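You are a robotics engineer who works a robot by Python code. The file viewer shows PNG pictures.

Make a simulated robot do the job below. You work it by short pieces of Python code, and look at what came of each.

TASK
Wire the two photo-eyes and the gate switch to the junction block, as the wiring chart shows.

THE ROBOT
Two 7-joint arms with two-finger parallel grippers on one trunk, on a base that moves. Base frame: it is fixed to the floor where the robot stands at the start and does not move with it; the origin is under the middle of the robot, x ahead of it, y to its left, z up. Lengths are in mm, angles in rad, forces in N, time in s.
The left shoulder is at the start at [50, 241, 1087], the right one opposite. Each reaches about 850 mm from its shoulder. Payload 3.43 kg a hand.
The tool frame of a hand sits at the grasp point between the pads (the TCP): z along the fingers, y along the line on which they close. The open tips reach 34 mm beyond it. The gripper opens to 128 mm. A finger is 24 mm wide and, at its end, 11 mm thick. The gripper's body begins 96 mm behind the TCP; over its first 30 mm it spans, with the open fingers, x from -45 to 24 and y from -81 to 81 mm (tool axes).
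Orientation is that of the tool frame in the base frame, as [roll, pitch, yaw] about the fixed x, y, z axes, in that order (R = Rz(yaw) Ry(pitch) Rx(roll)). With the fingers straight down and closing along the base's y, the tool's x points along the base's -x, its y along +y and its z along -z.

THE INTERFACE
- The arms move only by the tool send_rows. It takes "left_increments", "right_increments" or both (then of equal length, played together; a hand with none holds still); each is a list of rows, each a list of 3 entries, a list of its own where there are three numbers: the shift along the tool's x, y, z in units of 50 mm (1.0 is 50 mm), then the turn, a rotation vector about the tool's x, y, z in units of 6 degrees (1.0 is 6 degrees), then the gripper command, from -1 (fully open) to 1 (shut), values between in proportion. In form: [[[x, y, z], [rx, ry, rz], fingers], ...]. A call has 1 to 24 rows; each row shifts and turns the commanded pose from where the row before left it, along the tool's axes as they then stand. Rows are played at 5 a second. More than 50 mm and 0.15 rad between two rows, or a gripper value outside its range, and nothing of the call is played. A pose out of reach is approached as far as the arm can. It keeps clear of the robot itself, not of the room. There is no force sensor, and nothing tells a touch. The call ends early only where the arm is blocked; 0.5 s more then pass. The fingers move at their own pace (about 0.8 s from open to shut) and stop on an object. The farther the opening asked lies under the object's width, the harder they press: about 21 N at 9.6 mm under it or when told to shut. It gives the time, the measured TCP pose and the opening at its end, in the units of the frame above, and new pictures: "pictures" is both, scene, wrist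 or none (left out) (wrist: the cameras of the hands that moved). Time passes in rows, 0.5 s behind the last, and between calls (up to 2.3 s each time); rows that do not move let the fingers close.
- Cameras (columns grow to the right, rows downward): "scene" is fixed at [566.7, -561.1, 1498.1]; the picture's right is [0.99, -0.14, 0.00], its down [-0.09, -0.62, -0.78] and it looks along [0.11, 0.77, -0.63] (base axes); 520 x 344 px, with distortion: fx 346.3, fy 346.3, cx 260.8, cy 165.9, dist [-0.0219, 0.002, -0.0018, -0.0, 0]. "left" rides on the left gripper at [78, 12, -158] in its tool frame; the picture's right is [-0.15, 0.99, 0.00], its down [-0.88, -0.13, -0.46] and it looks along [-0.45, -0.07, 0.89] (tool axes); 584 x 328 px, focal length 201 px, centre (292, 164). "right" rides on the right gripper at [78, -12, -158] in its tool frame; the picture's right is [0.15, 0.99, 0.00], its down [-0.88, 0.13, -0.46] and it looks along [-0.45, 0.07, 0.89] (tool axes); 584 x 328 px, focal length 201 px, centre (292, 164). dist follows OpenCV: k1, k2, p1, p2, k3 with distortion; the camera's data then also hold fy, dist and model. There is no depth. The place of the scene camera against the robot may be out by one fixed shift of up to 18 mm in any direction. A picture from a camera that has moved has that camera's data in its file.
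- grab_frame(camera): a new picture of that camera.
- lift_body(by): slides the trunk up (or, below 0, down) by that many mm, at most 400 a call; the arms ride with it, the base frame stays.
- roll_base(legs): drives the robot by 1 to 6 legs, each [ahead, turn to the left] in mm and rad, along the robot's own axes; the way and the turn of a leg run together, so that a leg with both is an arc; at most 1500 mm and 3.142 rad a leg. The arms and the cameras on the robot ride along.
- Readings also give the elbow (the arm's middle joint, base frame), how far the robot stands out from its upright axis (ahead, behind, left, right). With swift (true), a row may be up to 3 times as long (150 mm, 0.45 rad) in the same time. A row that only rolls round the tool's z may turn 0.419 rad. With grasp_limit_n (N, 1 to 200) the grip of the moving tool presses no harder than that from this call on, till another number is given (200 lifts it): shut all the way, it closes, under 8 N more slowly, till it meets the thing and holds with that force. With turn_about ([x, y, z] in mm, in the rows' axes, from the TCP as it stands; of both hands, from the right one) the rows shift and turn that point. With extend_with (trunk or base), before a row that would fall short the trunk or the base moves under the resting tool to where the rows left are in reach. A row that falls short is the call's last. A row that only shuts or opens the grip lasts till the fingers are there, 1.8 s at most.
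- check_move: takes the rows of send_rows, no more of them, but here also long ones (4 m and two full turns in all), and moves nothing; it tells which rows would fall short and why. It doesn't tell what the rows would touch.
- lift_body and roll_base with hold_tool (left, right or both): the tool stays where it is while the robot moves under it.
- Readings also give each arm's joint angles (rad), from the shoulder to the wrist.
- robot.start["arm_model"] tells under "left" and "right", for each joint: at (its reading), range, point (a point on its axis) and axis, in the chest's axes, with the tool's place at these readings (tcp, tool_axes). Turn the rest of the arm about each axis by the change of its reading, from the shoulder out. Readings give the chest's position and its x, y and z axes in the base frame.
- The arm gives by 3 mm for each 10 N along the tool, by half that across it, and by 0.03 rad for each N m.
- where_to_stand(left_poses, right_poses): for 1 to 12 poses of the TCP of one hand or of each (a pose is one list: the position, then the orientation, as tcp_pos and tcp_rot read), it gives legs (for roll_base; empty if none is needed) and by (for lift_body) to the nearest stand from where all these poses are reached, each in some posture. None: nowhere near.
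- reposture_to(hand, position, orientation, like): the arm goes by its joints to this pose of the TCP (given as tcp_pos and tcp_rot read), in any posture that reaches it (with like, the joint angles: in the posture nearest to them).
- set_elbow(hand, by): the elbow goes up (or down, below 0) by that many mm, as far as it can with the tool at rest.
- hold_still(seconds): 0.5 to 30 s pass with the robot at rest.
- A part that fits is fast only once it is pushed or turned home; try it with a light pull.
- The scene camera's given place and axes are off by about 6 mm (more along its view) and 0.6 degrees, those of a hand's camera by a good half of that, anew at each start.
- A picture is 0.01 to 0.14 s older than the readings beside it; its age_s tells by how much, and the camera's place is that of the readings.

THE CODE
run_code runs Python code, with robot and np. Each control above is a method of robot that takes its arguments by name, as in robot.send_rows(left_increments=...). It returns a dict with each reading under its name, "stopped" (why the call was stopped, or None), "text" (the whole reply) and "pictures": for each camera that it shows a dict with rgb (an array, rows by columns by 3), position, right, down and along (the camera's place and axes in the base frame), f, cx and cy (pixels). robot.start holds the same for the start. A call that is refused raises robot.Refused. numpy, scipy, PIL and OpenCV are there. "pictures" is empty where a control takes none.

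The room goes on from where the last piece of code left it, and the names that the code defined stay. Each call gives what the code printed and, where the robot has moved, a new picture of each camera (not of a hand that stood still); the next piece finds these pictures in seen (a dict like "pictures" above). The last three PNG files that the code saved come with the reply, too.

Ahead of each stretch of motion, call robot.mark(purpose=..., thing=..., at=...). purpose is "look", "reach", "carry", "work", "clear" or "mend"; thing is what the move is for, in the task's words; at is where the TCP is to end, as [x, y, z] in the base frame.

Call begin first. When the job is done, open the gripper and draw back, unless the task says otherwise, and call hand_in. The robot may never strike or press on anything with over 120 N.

Request:
begin()

```text
The code runs in /workdir/runs/start0.
time: 0.0
left_tcp_pos: [309.6, 205.7, 1141.9]
left_tcp_rot: [3.141, 0.0, -3.141]
left_opening: 128.1
left_joint angles: [2.281, 0.822, -1.414, 1.883, 2.302, -2.011, 1.272]
left_elbow: [217.0, 458.1, 1237.5]
right_tcp_pos: [357.8, -103.2, 1116.4]
right_tcp_rot: [-3.14, 0.0, 3.141]
right_opening: 127.9
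right_joint angles: [2.018, 0.473, -1.23, 1.714, -1.051, 2.011, -1.709]
right_elbow: [303.8, -366.7, 1216.1]
trunk travel left (down, up): [-258.0, 143.0]
robot x, y, heading: [3.4, -0.1, 0.005]
stands out: [403.0, 280.0, 519.0, 432.0]
chest position: [0.4, -0.7, 1087.5]
chest axes: [[1.0, 0.0, 0.0], [0.0, 1.0, 0.0], [0.0, 0.0, 1.0]]
at 0 s; pictures: scene, right, left
```

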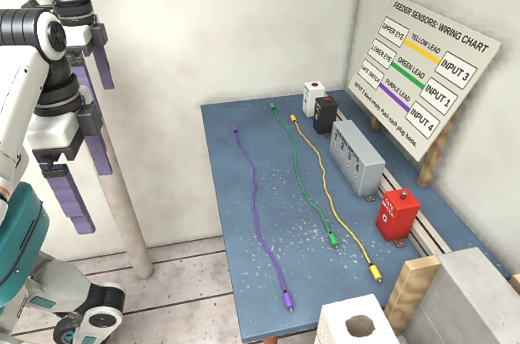

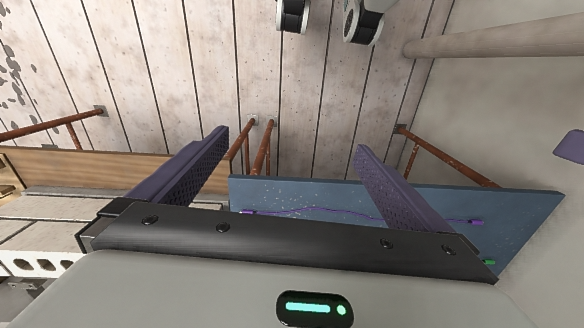

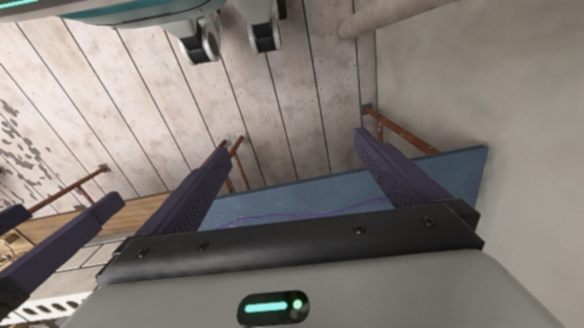

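```python
import cv2, json
from PIL import Image
print(robot.start.keys())
for k,v in robot.start.items():
    if k not in('pictures','text'): print(k, v)
P=robot.start['pictures']
for c in P:
    print(c,{k:v for k,v in P[c].items() if k!='rgb'})
def crop(im,box,s,name):
    x0,y0,x1,y1=box
    a=cv2.resize(im[y0:y1,x0:x1],None,fx=s,fy=s,interpolation=cv2.INTER_CUBIC)
    Image.fromarray(a).save(name)
im=P['scene']['rgb']
crop(im,(0,0,520,344),3,'a.png')
crop(im,(280,70,440,260),6,'b.png')
crop(im,(340,0,520,190),6,'c.png')
```

```text
dict_keys(['stopped', 'text', 'time', 'left_tcp_pos', 'left_tcp_rot', 'left_opening', 'left_joint angles', 'left_elbow', 'right_tcp_pos', 'right_tcp_rot', 'right_opening', 'right_joint angles', 'right_elbow', 'trunk travel left (down, up)', 'robot x, y, heading', 'stands out', 'chest position', 'chest axes', 'pictures', 'arm_model'])
stopped None
time 0.0
left_tcp_pos [309.6, 205.7, 1141.9]
left_tcp_rot [3.141, 0.0, -3.141]
left_opening 128.1
left_joint angles [2.281, 0.822, -1.414, 1.883, 2.302, -2.011, 1.272]
left_elbow [217.0, 458.1, 1237.5]
right_tcp_pos [357.8, -103.2, 1116.4]
right_tcp_rot [-3.14, 0.0, 3.141]
right_opening 127.9
right_joint angles [2.018, 0.473, -1.23, 1.714, -1.051, 2.011, -1.709]
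right_elbow [303.8, -366.7, 1216.1]
trunk travel left (down, up) [-258.0, 143.0]
robot x, y, heading [3.4, -0.1, 0.005]
stands out [403.0, 280.0, 519.0, 432.0]
chest position [0.4, -0.7, 1087.5]
chest axes [[1.0, 0.0, 0.0], [0.0, 1.0, 0.0], [0.0, 0.0, 1.0]]
arm_model {'left': {'at': [2.28167, 0.8217, -1.41407, 1.88286, 2.30226, -2.0101, 1.27252], 'range': [[-1.15192, 2.96706], [-0.40143, 2.56563], [-2.56563, 2.56563], [0.03491, 2.51327], [-2.86234, 2.86234], [-2.00713, 2.00713], [-3.00197, 3.00197]], 'point': [[50.0, 176.7, 0.0], [50.0, 241.1, 0.0], [98.0, 309.3, 41.3], [218.9, 454.7, 149.6], [257.0, 381.5, 202.5], [311.3, 205.1, 289.3], [311.3, 205.0, 234.3]], 'axis': [[0.0, -1.0, 0.0], [-0.6525, 0.0, 0.7577], [-0.516, -0.7323, -0.4443], [0.7312, -0.1063, -0.6738], [-0.2663, 0.8649, -0.4254], [-0.9558, -0.294, 0.0005], [0.0004, 0.0003, 1.0]], 'slides': [False, False, False, False, False, False, False], 'tcp': [311.2, 205.0, 53.3], 'tool_axes': [[-1.0, -0.0001, 0.0004], [-0.0001, 1.0, -0.0003], [-0.0004, -0.0003, -1.0]]}, 'right': {'at': [2.01673, 0.47281, -1.23081, 1.71479, -1.05034, 2.00992, -1.70903], 'range': [[-1.15192, 2.96706], [-0.40143, 2.56563], [-2.56563, 2.56563], [0.03491, 2.51327], [-2.86234, 2.86234], [-2.00713, 2.00713], [-3.00197, 3.00197]], 'point': [[50.0, -176.8, 0.0], [50.0, -241.2, 0.0], [124.7, -283.5, 35.7], [303.9, -365.6, 128.8], [332.5, -286.1, 178.6], [358.2, -103.4, 265.5], [358.2, -103.3, 210.5]], 'axis': [[0.0, -1.0, 0.0], [0.4313, 0.0, -0.9022], [0.8032, -0.4555, 0.384], [-0.5437, -0.2968, 0.7851], [0.1258, 0.896, 0.4259], [-0.9903, 0.139, 0.0002], [-0.0001, 0.0008, -1.0]], 'slides': [False, False, False, False, False, False, False], 'tcp': [358.2, -103.2, 29.5], 'tool_axes': [[-1.0, 0.0012, 0.0001], [0.0012, 1.0, 0.0008], [-0.0001, 0.0008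, -1.0]]}}
scene {'position': array([ 566.7, -561.1, 1498.1]), 'right': array([ 0.9898, -0.1425,  0.    ]), 'down': array([-0.0895, -0.6215, -0.7783]), 'along': array([ 0.1109,  0.7703, -0.6279]), 'f': 346.3, 'cx': 260.8, 'cy': 165.9, 'fy': 346.3, 'dist': array([-0.0219,  0.002 , -0.0018, -0.    ,  0.    ]), 'model': 'radial', 'age_s': 0.106}
right {'position': array([ 279.8, -114.6, 1275.5]), 'right': array([-0.145 ,  0.9894,  0.0014]), 'down': array([0.8811, 0.1285, 0.4553]), 'along': array([ 0.4503,  0.0673, -0.8903]), 'f': 200.9, 'cx': 292.0, 'cy': 164.0, 'age_s': 0.095}
left {'position': array([ 234.9,  216.1, 1299.1]), 'right': array([ 0.1452,  0.9894, -0.0017]), 'down': array([ 0.8811, -0.1286,  0.455 ]), 'along': array([ 0.4499, -0.0676, -0.8905]), 'f': 200.9, 'cx': 292.0, 'cy': 164.0, 'age_s': 0.088}
at 0 s; pictures: a.png, b.png, c.png
```

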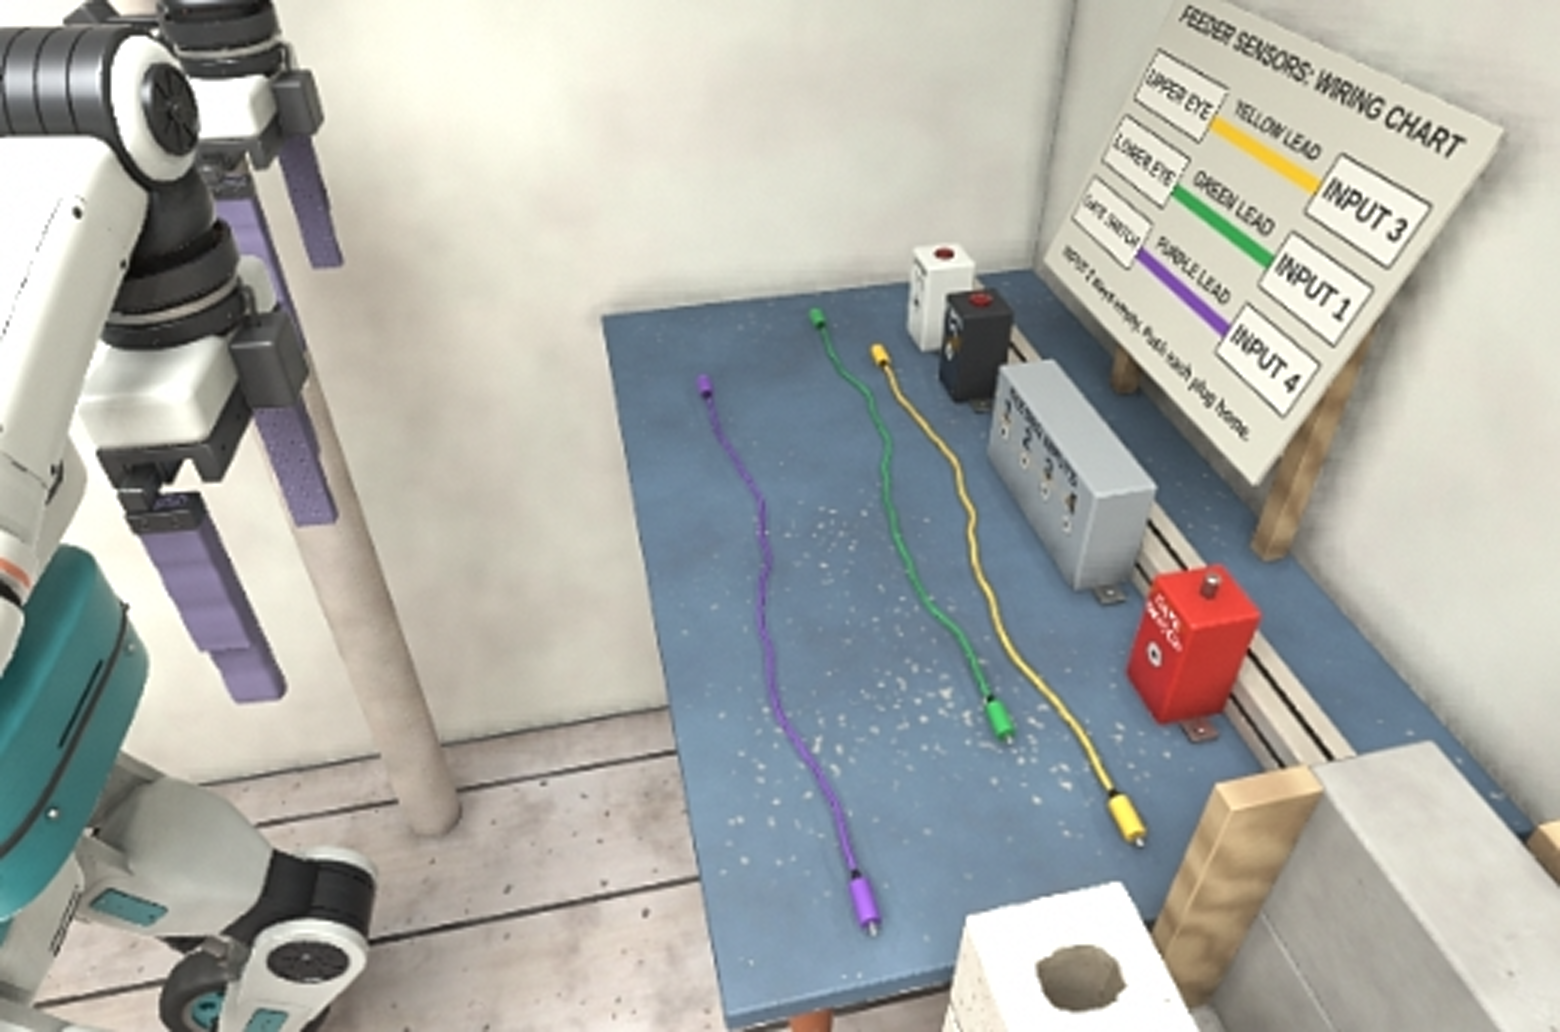

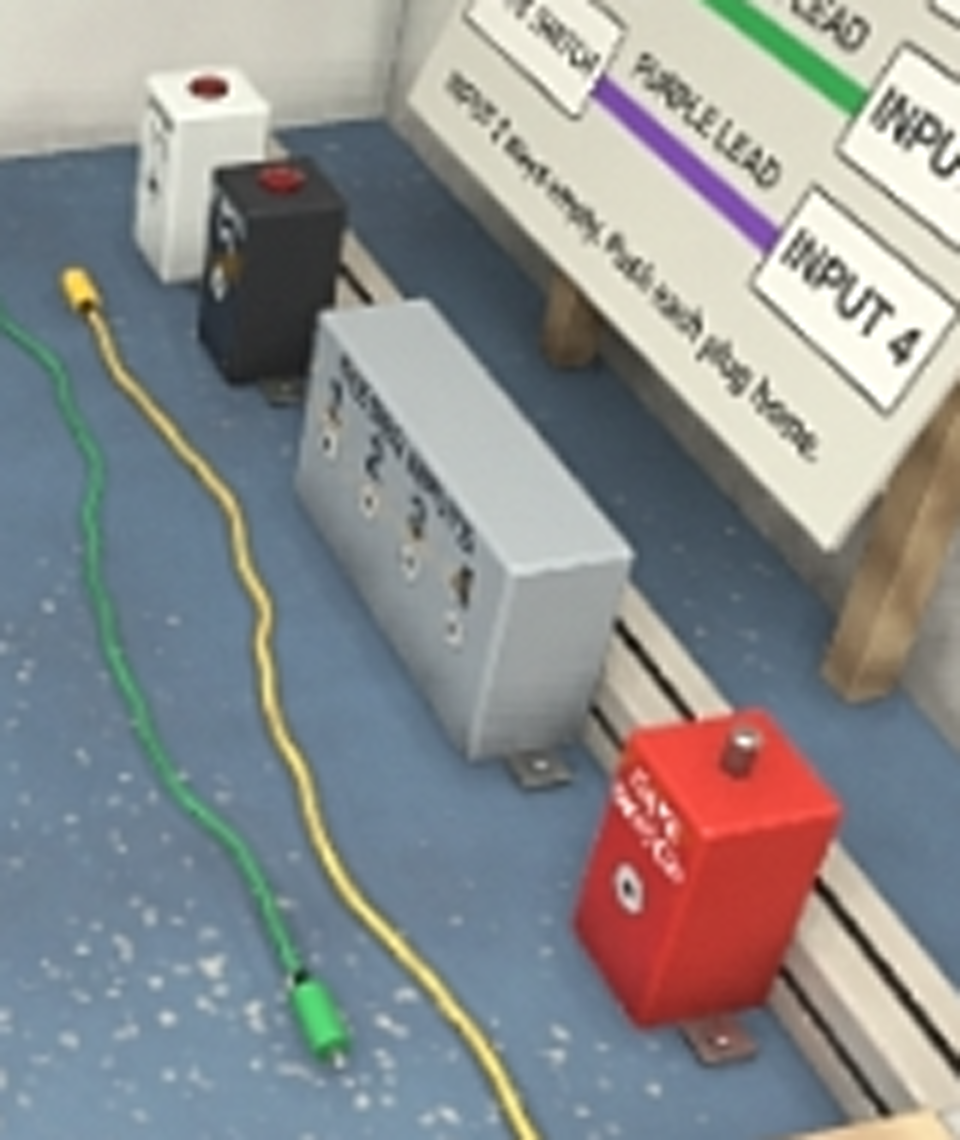

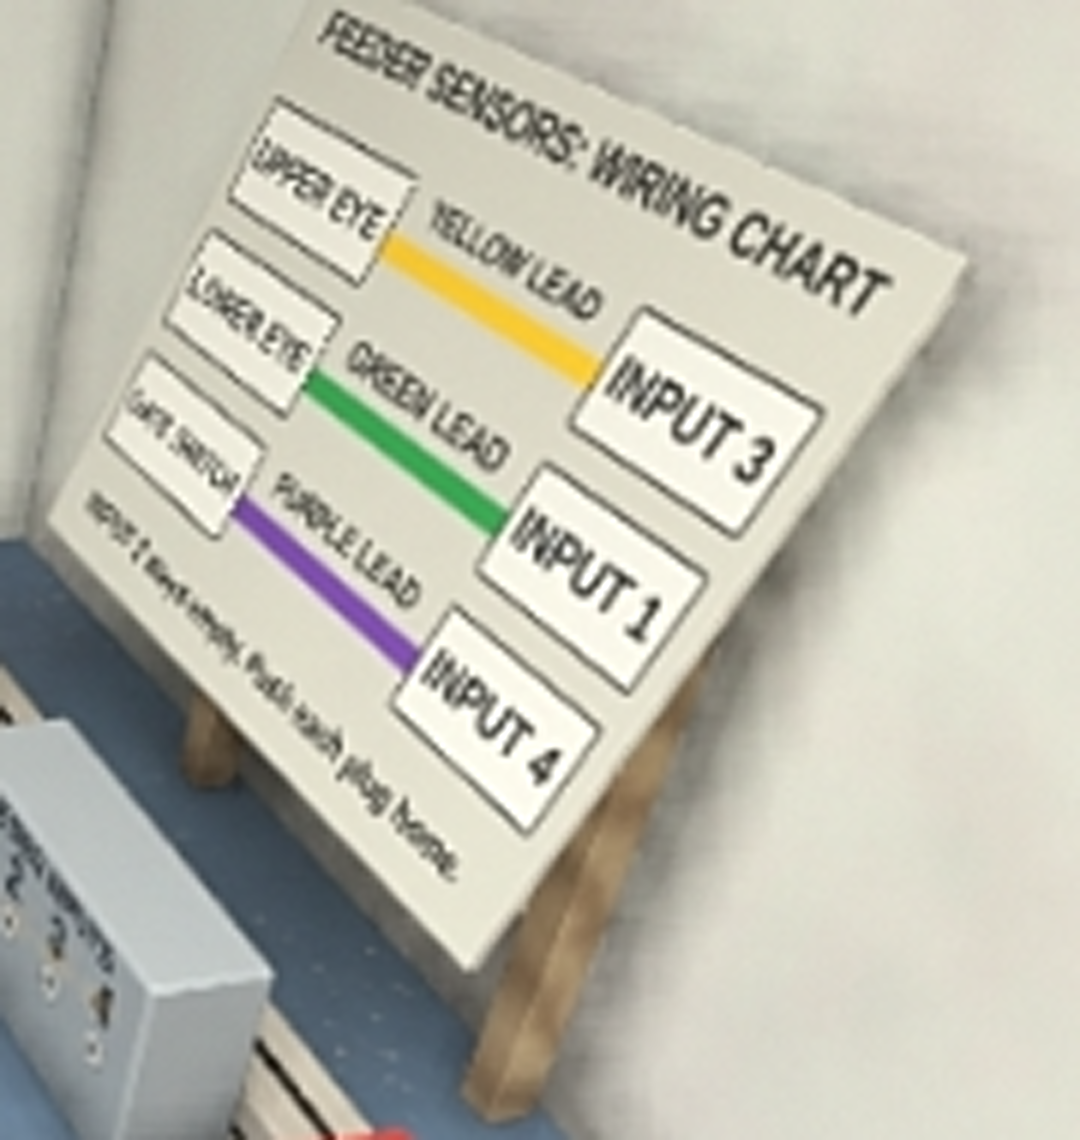

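```python
from scipy.spatial.transform import Rotation as Rot
np.set_printoptions(precision=2,suppress=True)
def ray(c,u,v):
    x=(u-c['cx'])/c['f']; y=(v-c['cy'])/c.get('fy',c['f'])
    if 'dist' in c:
        p=cv2.undistortPoints(np.array([[[u,v]]],float),np.array([[c['f'],0,c['cx']],[0,c.get('fy',c['f']),c['cy']],[0,0,1]]),np.array(c['dist']))[0,0]
        x,y=p
    d=x*np.array(c['right'])+y*np.array(c['down'])+np.array(c['along'])
    return np.array(c['position'],float),d/np.linalg.norm(d)
def proj(c,p):
    q=np.array(p,float)-c['position']
    x=q@c['right'];y=q@c['down'];z=q@c['along']
    x=x/z;y=y/z
    if 'dist' in c:
        k1,k2,p1,p2,k3=c['dist'];r2=x*x+y*y
        s=1+k1*r2+k2*r2*r2+k3*r2**3
        x,y=x*s+2*p1*x*y+p2*(r2+2*x*x),y*s+p1*(r2+2*y*y)+2*p2*x*y
    return np.array([c['cx']+c['f']*x,c['cy']+c.get('fy',c['f'])*y]).T
def onz(c,u,v,z):
    o,d=ray(c,u,v);return o+d*(z-o[2])/d[2]
def tri(obs):
    A=np.zeros((3,3));b=np.zeros(3);rs=[]
    for c,u,v in obs:
        o,d=ray(c,u,v);M=np.eye(3)-np.outer(d,d);A+=M;b+=M@o;rs.append((o,M))
    p=np.linalg.solve(A,b)
    return p,[round(float(np.linalg.norm(M@(p-o))),1) for o,M in rs]
def zoom(im,box,s,name,grid=10):
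    x0,y0,x1,y1=box
    a=cv2.resize(im[y0:y1,x0:x1],None,fx=s,fy=s,interpolation=cv2.INTER_CUBIC).copy()
    if grid:
        for x in range((x0//grid+1)*grid,x1,grid):
            X=int((x-x0+0.5)*s);cv2.line(a,(X,0),(X,8),(255,0,0),1);cv2.putText(a,str(x),(X-12,20),0,0.35,(255,0,0),1)
        for y in range((y0//grid+1)*grid,y1,grid):
            Y=int((y-y0+0.5)*s);cv2.line(a,(0,Y),(8,Y),(255,0,0),1);cv2.putText(a,str(y),(10,Y+4),0,0.35,(255,0,0),1)
    if name: Image.fromarray(a).save(name)
    return a
S0=P['scene'];R0=P['right'];L0=P['left']
zoom(R0['rgb'],(210,150,584,290),4,'a.png',20)
zoom(L0['rgb'],(180,120,500,250),4,'b.png',20)
zoom(S0['rgb'],(190,70,450,344),4,'c.png',20)
```

```text
at 0 s; pictures: a.png, b.png, c.png
```

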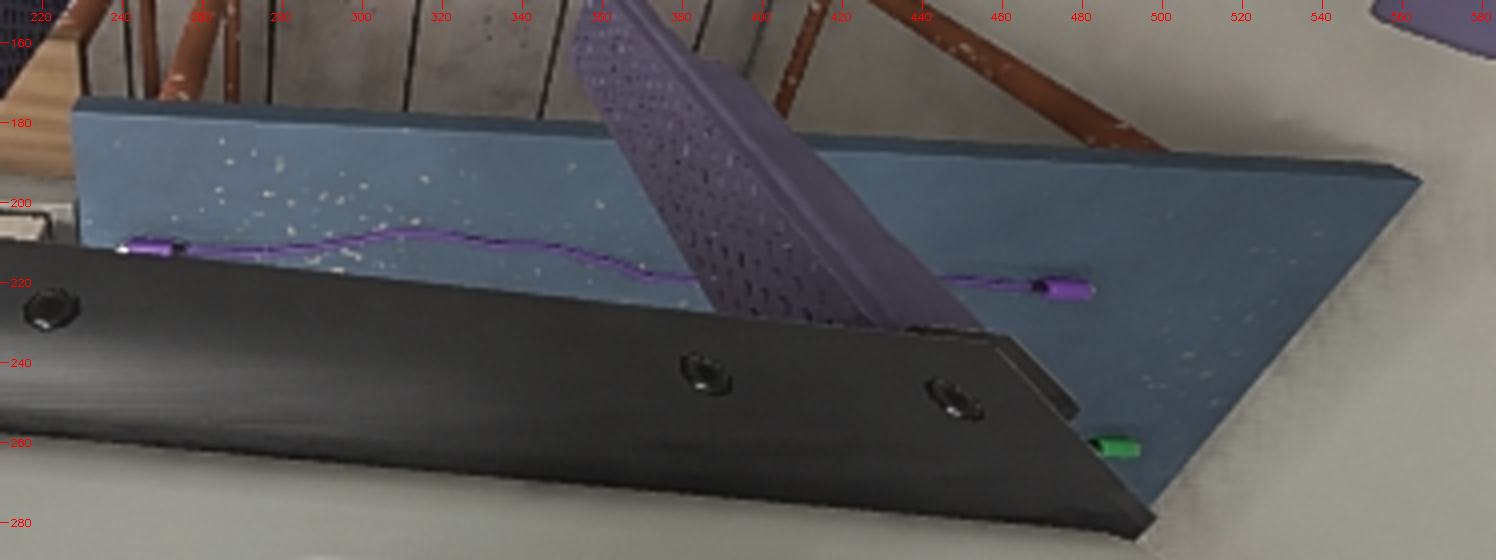

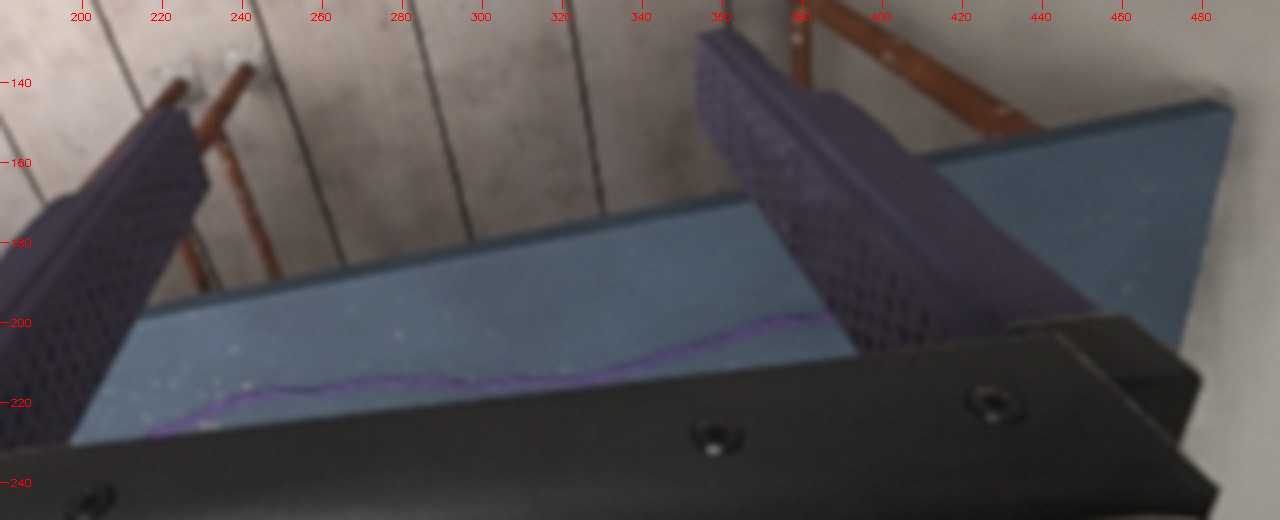

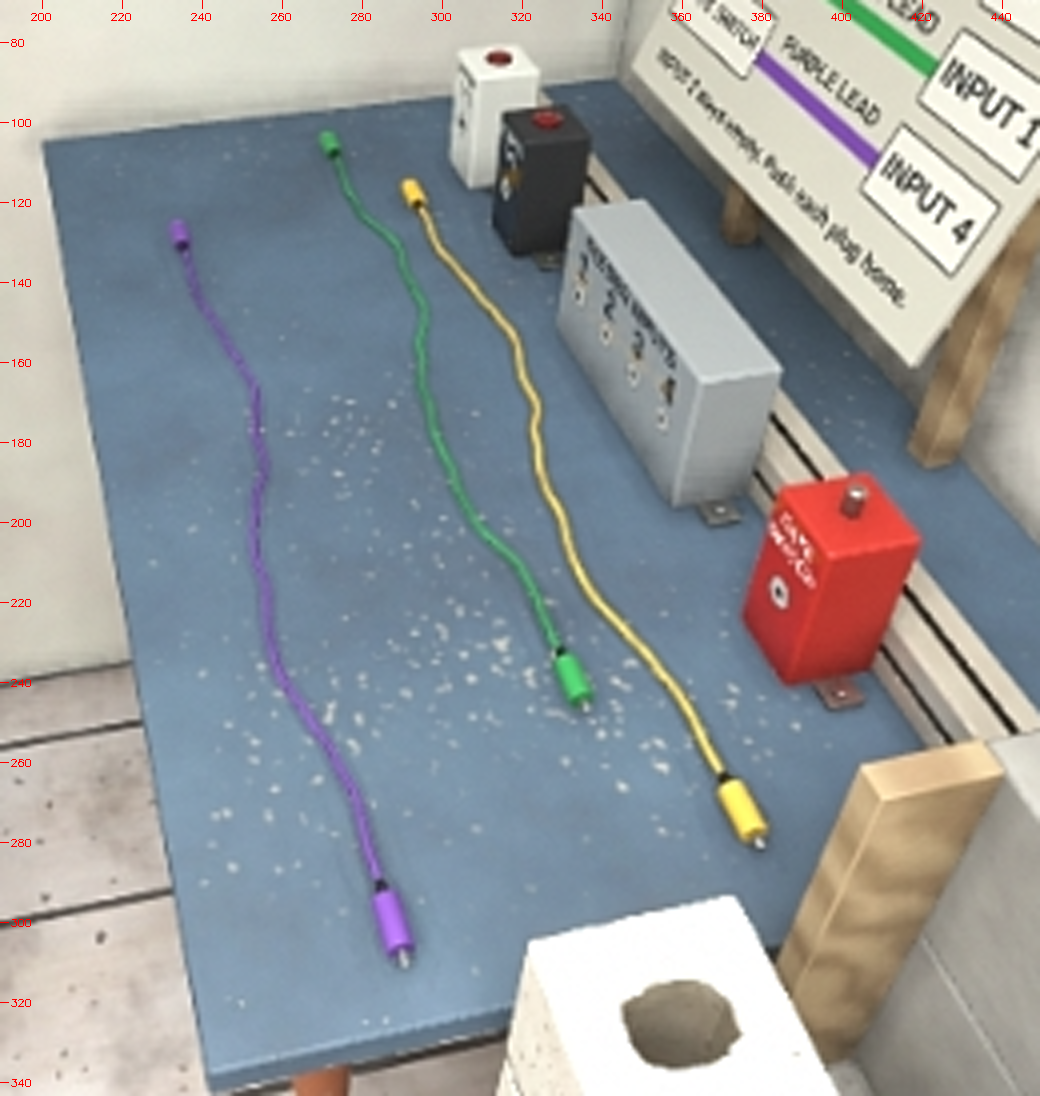

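```python
print('corner far', tri([(S0,200.5,105),(R0,564.5,194.5),(L0,488,147)]), tri([(R0,564.5,194.5),(L0,488,147)]))
print('corner near', tri([(S0,241.5,338.5),(R0,227.5,177.5)]))
print('purple near', tri([(S0,287.5,300.5),(R0,247,211)]))
print('purple far', tri([(S0,234.3,128),(R0,476.5,221.5)]))
print('green far', tri([(S0,272,105),(R0,489,261)]))
```

```text
corner far (array([501.21, 688.21, 817.04]), [3.3, 4.2, 2.1]) (array([497.82, 681.73, 820.47]), [2.6, 2.6])
corner near (array([ 575.74, -245.94,  813.66]), [2.9, 2.9])
purple near (array([ 677.53, -186.56,  822.46]), [0.3, 0.3])
purple far (array([622.33, 495.06, 820.97]), [1.8, 1.8])
green far (array([785.26, 644.25, 817.7 ]), [3.4, 3.4])
at 0 s; pictures: none, as the robot has not moved
```

```python
ZT=814
for n,(u,v) in dict(pn_back=(285.2,292.5),pn_front=(290,308),pn_tip=(290.5,311),pf=(234.3,128),gn=(332.5,239),gtip=(336,246.5),gf=(272,105),yn=(375,272),ytip=(379.5,281),yf=(292.5,117.5)).items():
    print(n,onz(S0,u,v,ZT+8))
for n,(u,v) in dict(jb_fl=(329,149),jb_fr=(358,195.5),jb_br=(377,193),red_fl=(375.5,223.5),red_fr=(386,240.5),red_br=(407,237),blk_fl=(313,126),blk_fr=(318,133.5),wh_fl=(302.5,110),wh_fr=(306.5,116.5),tbl_backcorner=(344,89),leg=(423,186),leg2=(374,130)).items():
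    print(n,onz(S0,u,v,ZT))
```

```text
pn_back [ 676.24 -167.62  822.  ]
pn_front [ 679.14 -203.8   822.  ]
pn_tip [ 678.8  -210.38  822.  ]
pf [622.69 496.75 822.  ]
gn [820.36 -41.65 822.  ]
gtip [821.85 -65.09 822.  ]
gf [785.13 643.55 822.  ]
yn [ 887.25 -147.21  822.  ]
ytip [ 888.05 -170.71  822.  ]
yf [845.42 538.18 822.  ]
jb_fl [926.56 334.71 814.  ]
jb_fr [942.53 105.46 814.  ]
jb_br [1000.44  107.4   814.  ]
red_fl [950.22  -2.43 814.  ]
red_fr [954.02 -59.71 814.  ]
red_br [1011.19  -57.07  814.  ]
blk_fl [910.46 481.63 814.  ]
blk_fr [915.26 430.83 814.  ]
wh_fl [899.8  601.27 814.  ]
wh_fr [903.3 550.8 814. ]
tbl_backcorner [1121.48  753.27  814.  ]
leg [1147.19  115.98  814.  ]
leg2 [1122.32  424.1   814.  ]
at 0 s; pictures: none, as the robot has not moved
```

```python
th=np.radians(4.6);N=np.array([np.cos(th),np.sin(th),0]);Tn=np.array([-np.sin(th),np.cos(th),0])
def onplane(c,u,v,p0,n):
    o,d=ray(c,u,v);return o+d*((np.array(p0)-o)@n)/(d@n)
p0=np.array([942.5,105.5,ZT])
for n,(u,v) in dict(s1=(334.5,143.5),s2=(341.2,153),s3=(347.7,163),s4=(355.2,174),gate=(384.3,217.5),blk=(316,117),wh=(305,100),jb_top_r=(364.5,165),jb_top_l=(333.2,122),red_top=(395,209),blk_top=(320,105)).items():
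    print(n,onplane(S0,u,v,p0,N))
for z in (814,900,950,1000,1050,1100):
    print(z,'block',onz(S0,321.5,305,z),onz(S0,373,293.5,z),'wood',onz(S0,405,261,z),onz(S0,434,255,z))
print('pole',onz(S0,144,272,0), onz(R0,408,48,0), onz(L0,343,30,0))
zoom(S0['rgb'],(295,75,345,140),16,'a.png',10)
zoom(R0['rgb'],(0,100,260,328),4,'b.png',20)
```

```text
s1 [927.07 297.28 862.58]
s2 [931.34 244.17 863.71]
s3 [935.27 195.39 862.47]
s4 [939.43 143.65 862.67]
gate [953.05 -25.67 861.46]
blk [913.34 467.94 859.97]
wh [903.42 591.25 862.86]
jb_top_r [942.16 109.67 922.15]
jb_top_l [924.52 328.97 923.13]
red_top [955.08 -50.82 917.01]
blk_top [915.13 445.73 920.04]
814 block [ 747.56 -202.63  814.  ] [ 865.49 -193.25  814.  ] wood [ 973.03 -124.27  814.  ] [1050.05 -118.63  814.  ]
900 block [ 724.82 -247.7   900.  ] [ 827.93 -239.5   900.  ] wood [ 921.95 -179.19  900.  ] [ 989.29 -174.25  900.  ]
950 block [ 711.6 -273.9  950. ] [ 806.09 -266.38  950.  ] wood [ 892.25 -211.12  950.  ] [ 953.96 -206.59  950.  ]
1000 block [ 698.39 -300.1  1000.  ] [ 784.25 -293.27 1000.  ] wood [ 862.55 -243.04 1000.  ] [ 918.63 -238.93 1000.  ]
1050 block [ 685.17 -326.3  1050.  ] [ 762.41 -320.15 1050.  ] wood [ 832.86 -274.97 1050.  ] [ 883.31 -271.27 1050.  ]
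1100 block [ 671.95 -352.5  1100.  ] [ 740.58 -347.04 1100.  ] wood [ 803.16 -306.9  1100.  ] [ 847.98 -303.61 1100.  ]
pole [131.01 520.88   0.  ] [122.44 510.08   0.  ] [125.12 509.05   0.  ]
at 0 s; pictures: a.png, b.png
```

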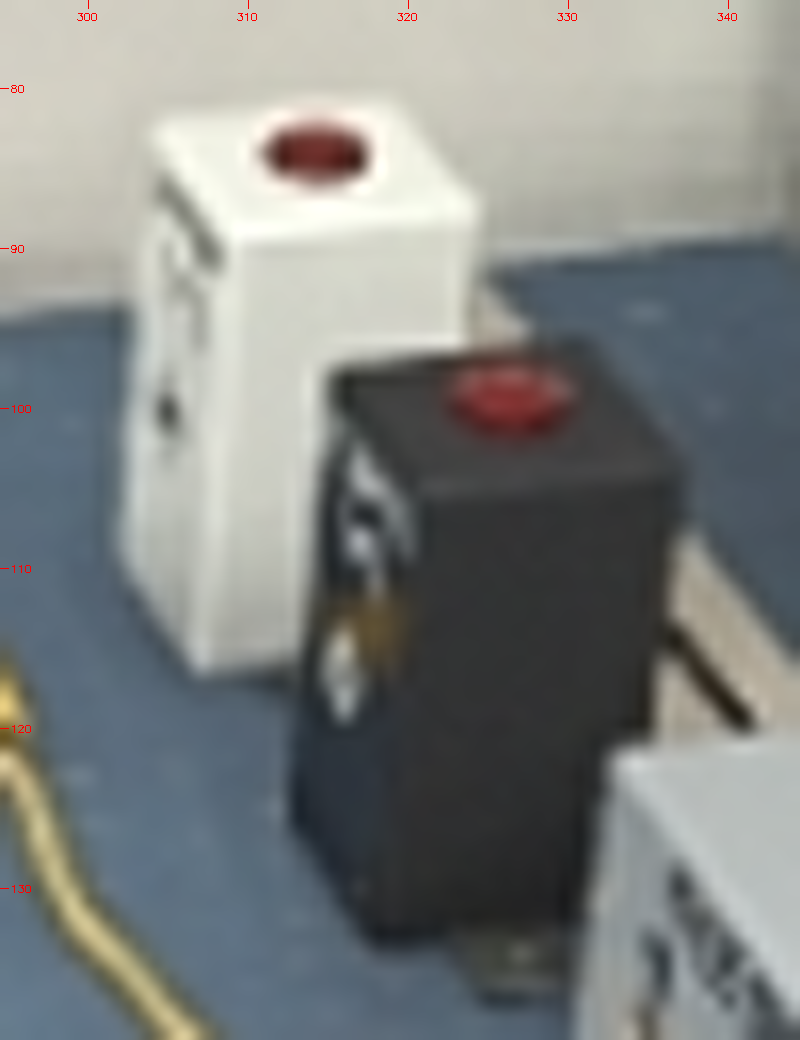

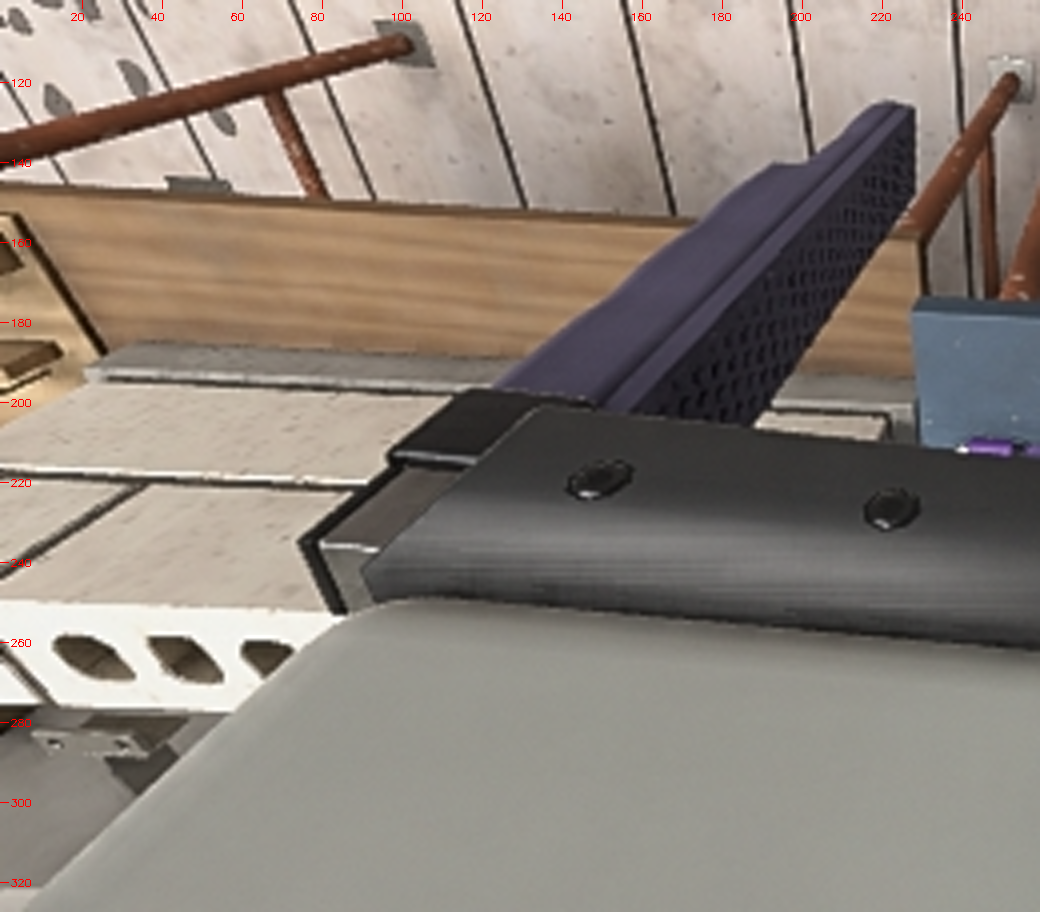

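```python
print('wall-floor',onz(S0,150,247,0),onz(S0,221,235,0),onz(S0,70,260,0), onz(R0,424,100,0),onz(R0,437,60,0),onz(L0,377,80,0))
print('legs',onz(R0,398,128,0),onz(R0,252,120,0),onz(R0,272,120,0),onz(L0,366,108,0))
print('wheels',tri([(R0,360,42),(L0,265,52)]),tri([(R0,292,32),(L0,197,63)]))
print('pole line',[proj(S0,[125,512,z]) for z in (0,500,1000,1300)])
zoom(R0['rgb'],(230,0,470,150),4,'a.png',20)
zoom(L0['rgb'],(0,0,400,130),3,'b.png',20)
zoom(S0['rgb'],(0,150,200,344),5,'c.png',20)
import time
```

```text
wall-floor [145.21 675.79   0.  ] [526.6  705.34   0.  ] [-259.11  646.57    0.  ] [371.47 719.49   0.  ] [154.55 695.93   0.  ] [406.59 702.34   0.  ]
legs [563.37 629.18   0.  ] [ 648.42 -317.89    0.  ] [ 629.88 -191.04    0.  ] [563.88 640.67   0.  ]
wheels (array([186.39, 118.61, 437.75]), [2.7, 2.7]) (array([ 192.13, -126.27,  484.87]), [2.2, 2.2])
pole line [array([142.56, 273.68]), array([115.93, 202.47]), array([74.59, 90.04]), array([ 37.08, -13.94])]
at 0 s; pictures: a.png, b.png, c.png
```

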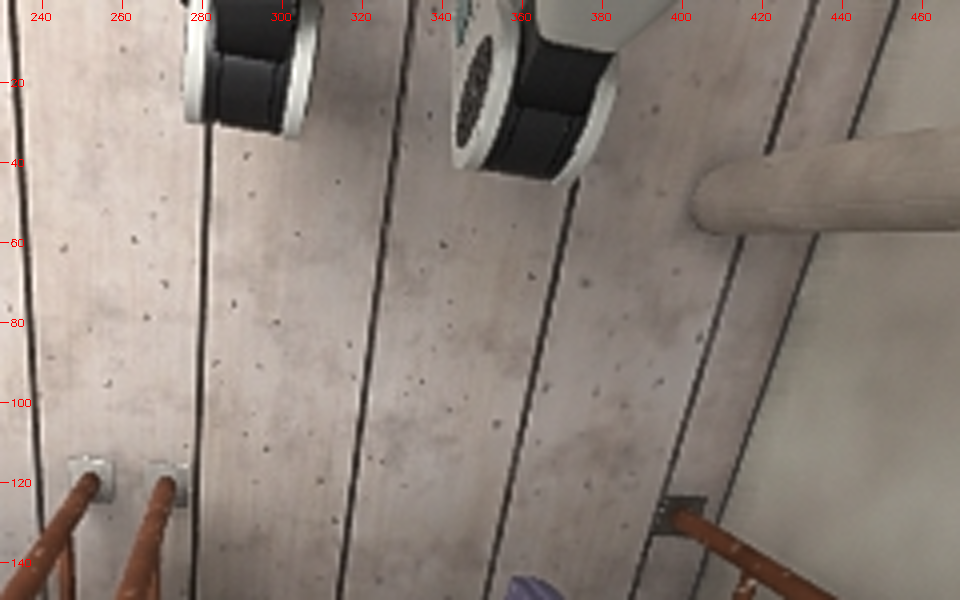

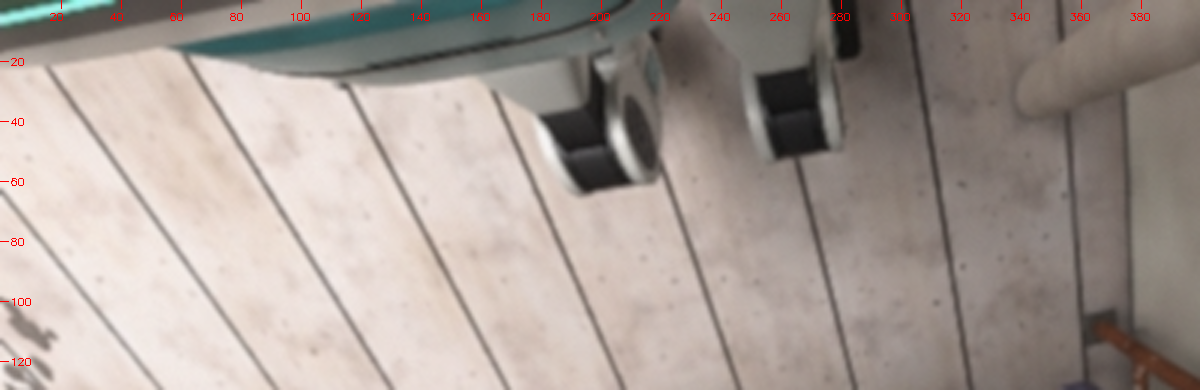

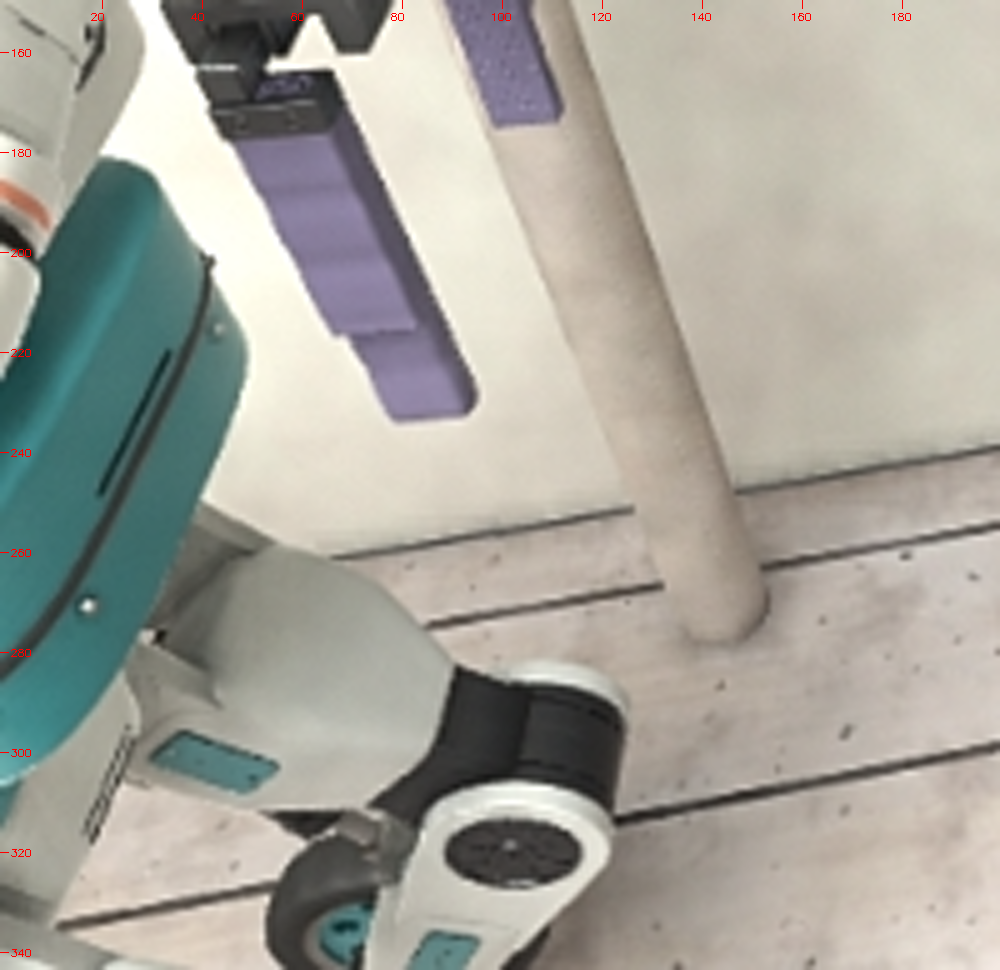

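```python
from scipy.optimize import least_squares
AM=robot.start['arm_model']
def fk(h,q):
    m=AM[h];R=np.eye(3);t=np.zeros(3);pts=[]
    for i in range(7):
        p=np.array(m['point'][i]);a=np.array(m['axis'][i]);a=a/np.linalg.norm(a)
        pts.append(R@p+t)
        Ri=Rot.from_rotvec(a*(q[i]-m['at'][i])).as_matrix()
        t=R@(p-Ri@p)+t;R=R@Ri
    return R@np.array(m['tcp'])+t, R@np.array(m['tool_axes']).T, pts
def Rz(a): return Rot.from_euler('z',a).as_matrix()
def toolR(yaw,tilt):
    # forward direction (plug axis) at heading yaw; fingers down, leaning forward by tilt
    f=np.array([np.cos(yaw),np.sin(yaw),0]);up=np.array([0,0,1.])
    z=-up*np.cos(tilt)+f*np.sin(tilt);y=np.cross(up,f);x=np.cross(y,z)
    return np.array([x,y,z]).T
def ik(h,p,R,base,q0,ew=None):
    bx,by,bh,bz=base;Rb=Rz(bh);pl=Rb.T@(np.array(p)-[bx,by,bz]);Rl=Rb.T@R
    rg=np.array(AM[h]['range']);lo=rg[:,0]+0.03;hi=rg[:,1]-0.03
    q0=np.clip(q0,lo+1e-3,hi-1e-3)
    def f(q):
        t,Rr,pts=fk(h,q)
        return np.r_[t-pl,200*Rot.from_matrix(Rl.T@Rr).as_rotvec(),0.5*(q-q0)]
    s=least_squares(f,q0,bounds=(lo,hi))
    t,Rr,pts=fk(h,s.x)
    return s.x,np.linalg.norm(s.fun[:6]),Rb@pts[3]+[bx,by,bz],np.linalg.norm(pts[5]-pts[1])
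def tcp_for(pt,yaw,tilt,d=27):
    R=toolR(yaw,tilt);return np.array(pt)-R[:,2]*d,R
tl=np.radians(20)
tasks=[('left','yf',[845,538,822],th+np.pi/2+.15),('left','white',[885,590,862],th),('left','black',[895,467,862],th),('left','gf',[785,643,822],th+np.pi/2),('left','pf',[622,497,822],th+np.pi/2),('left','s4',[920,143,862],th),('left','gn',[820,-42,822],th-np.pi/2),('left','s1',[908,296,862],th),
('right','yn',[887,-147,822],th-np.pi/2),('right','s3',[916,194,862],th),('right','gn',[820,-42,822],th-np.pi/2),('right','s1',[908,296,862],th),('right','pn',[678,-186,822],th-np.pi/2),('right','gate',[934,-27,862],th)]
for base in [(310,0,0.08,1087),(310,100,0.15,1087),(310,100,0.25,1150),(320,150,0.2,1150)]:
    print(base)
    for h,n,pt,yaw in tasks:
        p,R=tcp_for(pt,yaw,tl);q,e,el,ext=ik(h,p,R,base,np.array(AM[h]['at']))
        print(' ',h,n,round(e,1),round(ext),el.round(),q)
```

```text
(310, 0, 0.08, 1087)
  left yf 0.0 564 [ 569.  453. 1118.] [ 1.73  0.72 -2.    0.92  1.53 -1.5   1.92]
  left white 0.0 567 [ 504.  507. 1110.] [ 1.72  0.99 -1.77  0.9   1.72 -1.21 -0.11]
  left black 0.0 513 [ 508.  504. 1118.] [ 1.76  0.97 -1.8   1.28  1.59 -1.2   0.32]
  left gf 0.0 548 [ 498.  511. 1114.] [ 1.76  1.01 -1.99  1.05  1.43 -1.42  1.63]
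  left pf 0.0 332 [ 368.  554. 1093.] [ 1.81  1.46 -1.89  2.12  1.27 -1.71  2.22]
  left s4 0.0 502 [ 626.  354. 1143.] [ 1.78  0.34 -1.82  1.35  1.5  -1.25  1.03]
  left gn 0.0 512 [ 647.  298. 1086.] [ 1.57  0.16 -1.63  1.29  1.75 -1.2  -0.47]
  left s1 0.0 480 [ 567.  452. 1132.] [ 1.77  0.72 -1.81  1.47  1.49 -1.23  0.78]
  right yn 0.0 532 [ 686. -284. 1103.] [ 1.63  0.3  -1.75  1.16 -1.68  1.71 -0.72]
  right s3 14.7 594 [ 649.  -83. 1098.] [ 1.61 -0.37 -1.57  0.6  -1.83  1.34 -2.15]
  right gn 0.0 519 [ 689. -224. 1108.] [ 1.65  0.1  -1.75  1.25 -1.59  1.75 -0.45]
  right s1 71.7 583 [ 649.  -83. 1090.] [ 1.58 -0.37 -1.57  0.75 -1.9   1.16 -2.  ]
  right pn 0.0 324 [ 646. -395. 1095.] [ 1.61  0.68 -1.68  2.16 -1.62  1.83 -0.1 ]
  right gate 0.0 508 [ 684. -289. 1115.] [ 1.67  0.31 -1.66  1.31 -1.76  1.36 -2.11]
(310, 100, 0.15, 1087)
  left yf 0.0 552 [ 578.  520. 1124.] [ 1.73  0.5  -1.98  1.02  1.57 -1.55  2.14]
  left white 0.0 528 [ 495.  603. 1118.] [ 1.74  0.89 -1.79  1.18  1.62 -1.19  0.23]
  left black 0.0 496 [ 529.  576. 1128.] [ 1.76  0.75 -1.8   1.38  1.54 -1.2   0.58]
  left gf 0.0 513 [ 500.  599. 1121.] [ 1.77  0.87 -1.96  1.28  1.43 -1.5   1.92]
  left pf 0.0 312 [ 437.  634. 1113.] [ 1.78  1.1  -1.87  2.2   1.39 -1.72  2.58]
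  left s4 0.0 549 [ 629.  356. 1144.] [ 1.77 -0.05 -1.85  1.04  1.59 -1.25  1.04]
  left gn 0.0 573 [ 628.  284. 1087.] [ 1.58 -0.29 -1.66  0.84  1.82 -1.2  -0.56]
  left s1 0.0 499 [ 595.  487. 1141.] [ 1.77  0.39 -1.81  1.36  1.51 -1.23  0.94]
  right yn 0.0 490 [ 672. -273. 1097.] [ 1.62  0.69 -1.71  1.41 -1.76  1.72 -0.79]
  right s3 0.0 536 [ 701.  -86. 1122.] [ 1.69  0.07 -1.69  1.14 -1.74  1.37 -1.98]
  right gn 0.0 454 [ 691. -226. 1099.] [ 1.62  0.52 -1.7   1.6  -1.67  1.78 -0.44]
  right s1 0.0 596 [ 656.   35. 1114.] [ 1.68 -0.35 -1.75  0.58 -1.63  1.35 -2.12]
  right pn 0.0 278 [ 579. -382. 1085.] [ 1.56  1.16 -1.64  2.33 -1.74  1.85 -0.34]
  right gate 0.0 460 [ 669. -278. 1105.] [ 1.65  0.71 -1.61  1.57 -1.8   1.37 -2.18]
(310, 100, 0.25, 1150)
  left yf 0.0 582 [ 577.  484. 1147.] [ 1.59  0.27 -2.02  0.75  1.59 -1.44  2.05]
  left white 0.0 552 [ 498.  584. 1154.] [ 1.61  0.69 -1.8   1.02  1.64 -1.07  0.17]
  left black 0.0 521 [ 526.  557. 1164.] [ 1.64  0.56 -1.83  1.23  1.52 -1.07  0.55]
  left gf 0.0 541 [ 506.  578. 1157.] [ 1.63  0.65 -1.99  1.1   1.45 -1.36  1.89]
  left pf 0.0 346 [ 438.  624. 1152.] [ 1.61  0.92 -1.9   2.07  1.26 -1.6   2.59]
  left s4 0.0 573 [ 609.  330. 1167.] [ 1.65 -0.24 -1.91  0.84  1.58 -1.14  0.96]
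  left gn 14.5 579 [ 599.  287. 1094.] [ 1.37 -0.37 -1.57  0.78  1.59 -1.15 -0.62]
  left s1 0.0 524 [ 584.  467. 1172.] [ 1.66  0.21 -1.86  1.21  1.48 -1.12  0.89]
  right yn 0.0 473 [ 685. -278. 1130.] [ 1.5   0.84 -1.72  1.5  -1.84  1.63 -0.72]
  right s3 0.0 513 [ 728.  -94. 1152.] [ 1.59  0.23 -1.73  1.28 -1.85  1.31 -1.85]
  right gn 0.0 437 [ 709. -229. 1125.] [ 1.48  0.67 -1.71  1.68 -1.79  1.71 -0.37]
  right s1 0.0 574 [ 696.   17. 1150.] [ 1.59 -0.15 -1.78  0.83 -1.74  1.29 -1.94]
  right pn 0.0 266 [ 590. -379. 1130.] [ 1.4   1.29 -1.73  2.37 -1.93  1.72 -0.29]
  right gate 0.0 437 [ 682. -285. 1142.] [ 1.54  0.87 -1.66  1.68 -1.9   1.28 -2.1 ]
(320, 150, 0.2, 1150)
  left yf 0.0 553 [ 594.  545. 1157.] [ 1.62  0.36 -2.    1.01  1.56 -1.47  2.26]
  left white 0.0 511 [ 506.  646. 1162.] [ 1.64  0.79 -1.83  1.29  1.54 -1.06  0.41]
  left black 0.0 490 [ 550.  606. 1168.] [ 1.66  0.6  -1.84  1.41  1.44 -1.1   0.75]
  left gf 0.0 503 [ 518.  636. 1160.] [ 1.65  0.74 -1.96  1.34  1.39 -1.42  2.09]
  left pf 0.0 319 [ 486.  660. 1148.] [ 1.59  0.87 -1.89  2.18  1.28 -1.64  2.78]
  left s4 0.0 573 [ 628.  350. 1168.] [ 1.66 -0.29 -1.92  0.84  1.58 -1.16  1.05]
  left gn 25.4 573 [ 617.  322. 1090.] [ 1.36 -0.37 -1.57  0.84  1.53 -1.1  -0.5 ]
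  left s1 0.0 510 [ 613.  498. 1175.] [ 1.67  0.2  -1.86  1.3   1.44 -1.14  1.05]
  right yn 0.0 470 [ 667. -260. 1131.] [ 1.49  0.9  -1.71  1.52 -1.86  1.61 -0.8 ]
  right s3 0.0 488 [ 727.  -94. 1150.] [ 1.58  0.32 -1.72  1.42 -1.88  1.32 -1.86]
  right gn 0.0 423 [ 691. -221. 1125.] [ 1.48  0.75 -1.7   1.75 -1.82  1.71 -0.44]
  right s1 0.0 544 [ 715.   10. 1153.] [ 1.59 -0.02 -1.76  1.08 -1.8   1.3  -1.87]
  right pn 0.0 267 [ 543. -360. 1136.] [ 1.42  1.41 -1.75  2.37 -1.98  1.67 -0.46]
  right gate 0.0 431 [ 660. -270. 1141.] [ 1.53  0.94 -1.65  1.71 -1.89  1.25 -2.19]
at 0 s; pictures: none, as the robot has not moved
```

```python
for z in (950,1000,1025,1050,1075,1100):
    a=onz(S0,321.5,305,z);b=onz(R0,5,249,z);c=onz(R0,80,253.5,z);d=onz(S0,373,293.5,z);e=onz(R0,20,275.5,z)
    print(z,a,'front N:',round(a@N),round(b@N),round(c@N),'back N',round(d@N),round(e@N))
for n,a,b in [('yf',(294.3,122),(291.3,114.5)),('gf',(273.3,108.5),(271,102.5)),('pf',(235.2,131.5),(233.7,124.5)),('yn',(370.5,264),(379.5,281)),('gn',(329.7,233),(336,246.5)),('pn',(284.7,291),(290.5,311))]:
    A=onz(S0,*a,822);B=onz(S0,*b,822);print(n,A,B,np.degrees(np.arctan2(*(B-A)[1::-1])))
zoom(S0['rgb'],(300,230,520,344),6,'c.png',20)
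zoom(S0['rgb'],(220,95,310,140),14,'b.png',10)
```

```text
950 [ 711.6 -273.9  950. ] front N: 687 699 704 back N 782 797
1000 [ 698.39 -300.1  1000.  ] front N: 672 633 637 back N 758 716
1025 [ 691.78 -313.2  1025.  ] front N: 664 600 604 back N 746 675
1050 [ 685.17 -326.3  1050.  ] front N: 657 567 570 back N 734 635
1075 [ 678.56 -339.4  1075.  ] front N: 649 534 537 back N 722 594
1100 [ 671.95 -352.5  1100.  ] front N: 642 501 504 back N 710 554
yf [845.19 505.92 822.  ] [845.59 560.4  822.  ] 89.57536419872429
gf [785.49 615.32 822.  ] [784.58 664.31 822.  ] 91.07048023501966
pf [623.94 473.48 822.  ] [622.49 520.56 822.  ] 91.76824437996434
yn [ 885.36 -125.24  822.  ] [ 888.05 -170.71  822.  ] -86.62209300458699
gn [819.12 -22.18 822.  ] [821.85 -65.09 822.  ] -86.36438034819311
pn [ 675.87 -163.96  822.  ] [ 678.8  -210.38  822.  ] -86.38853011808183
at 0 s; pictures: c.png, b.png
```

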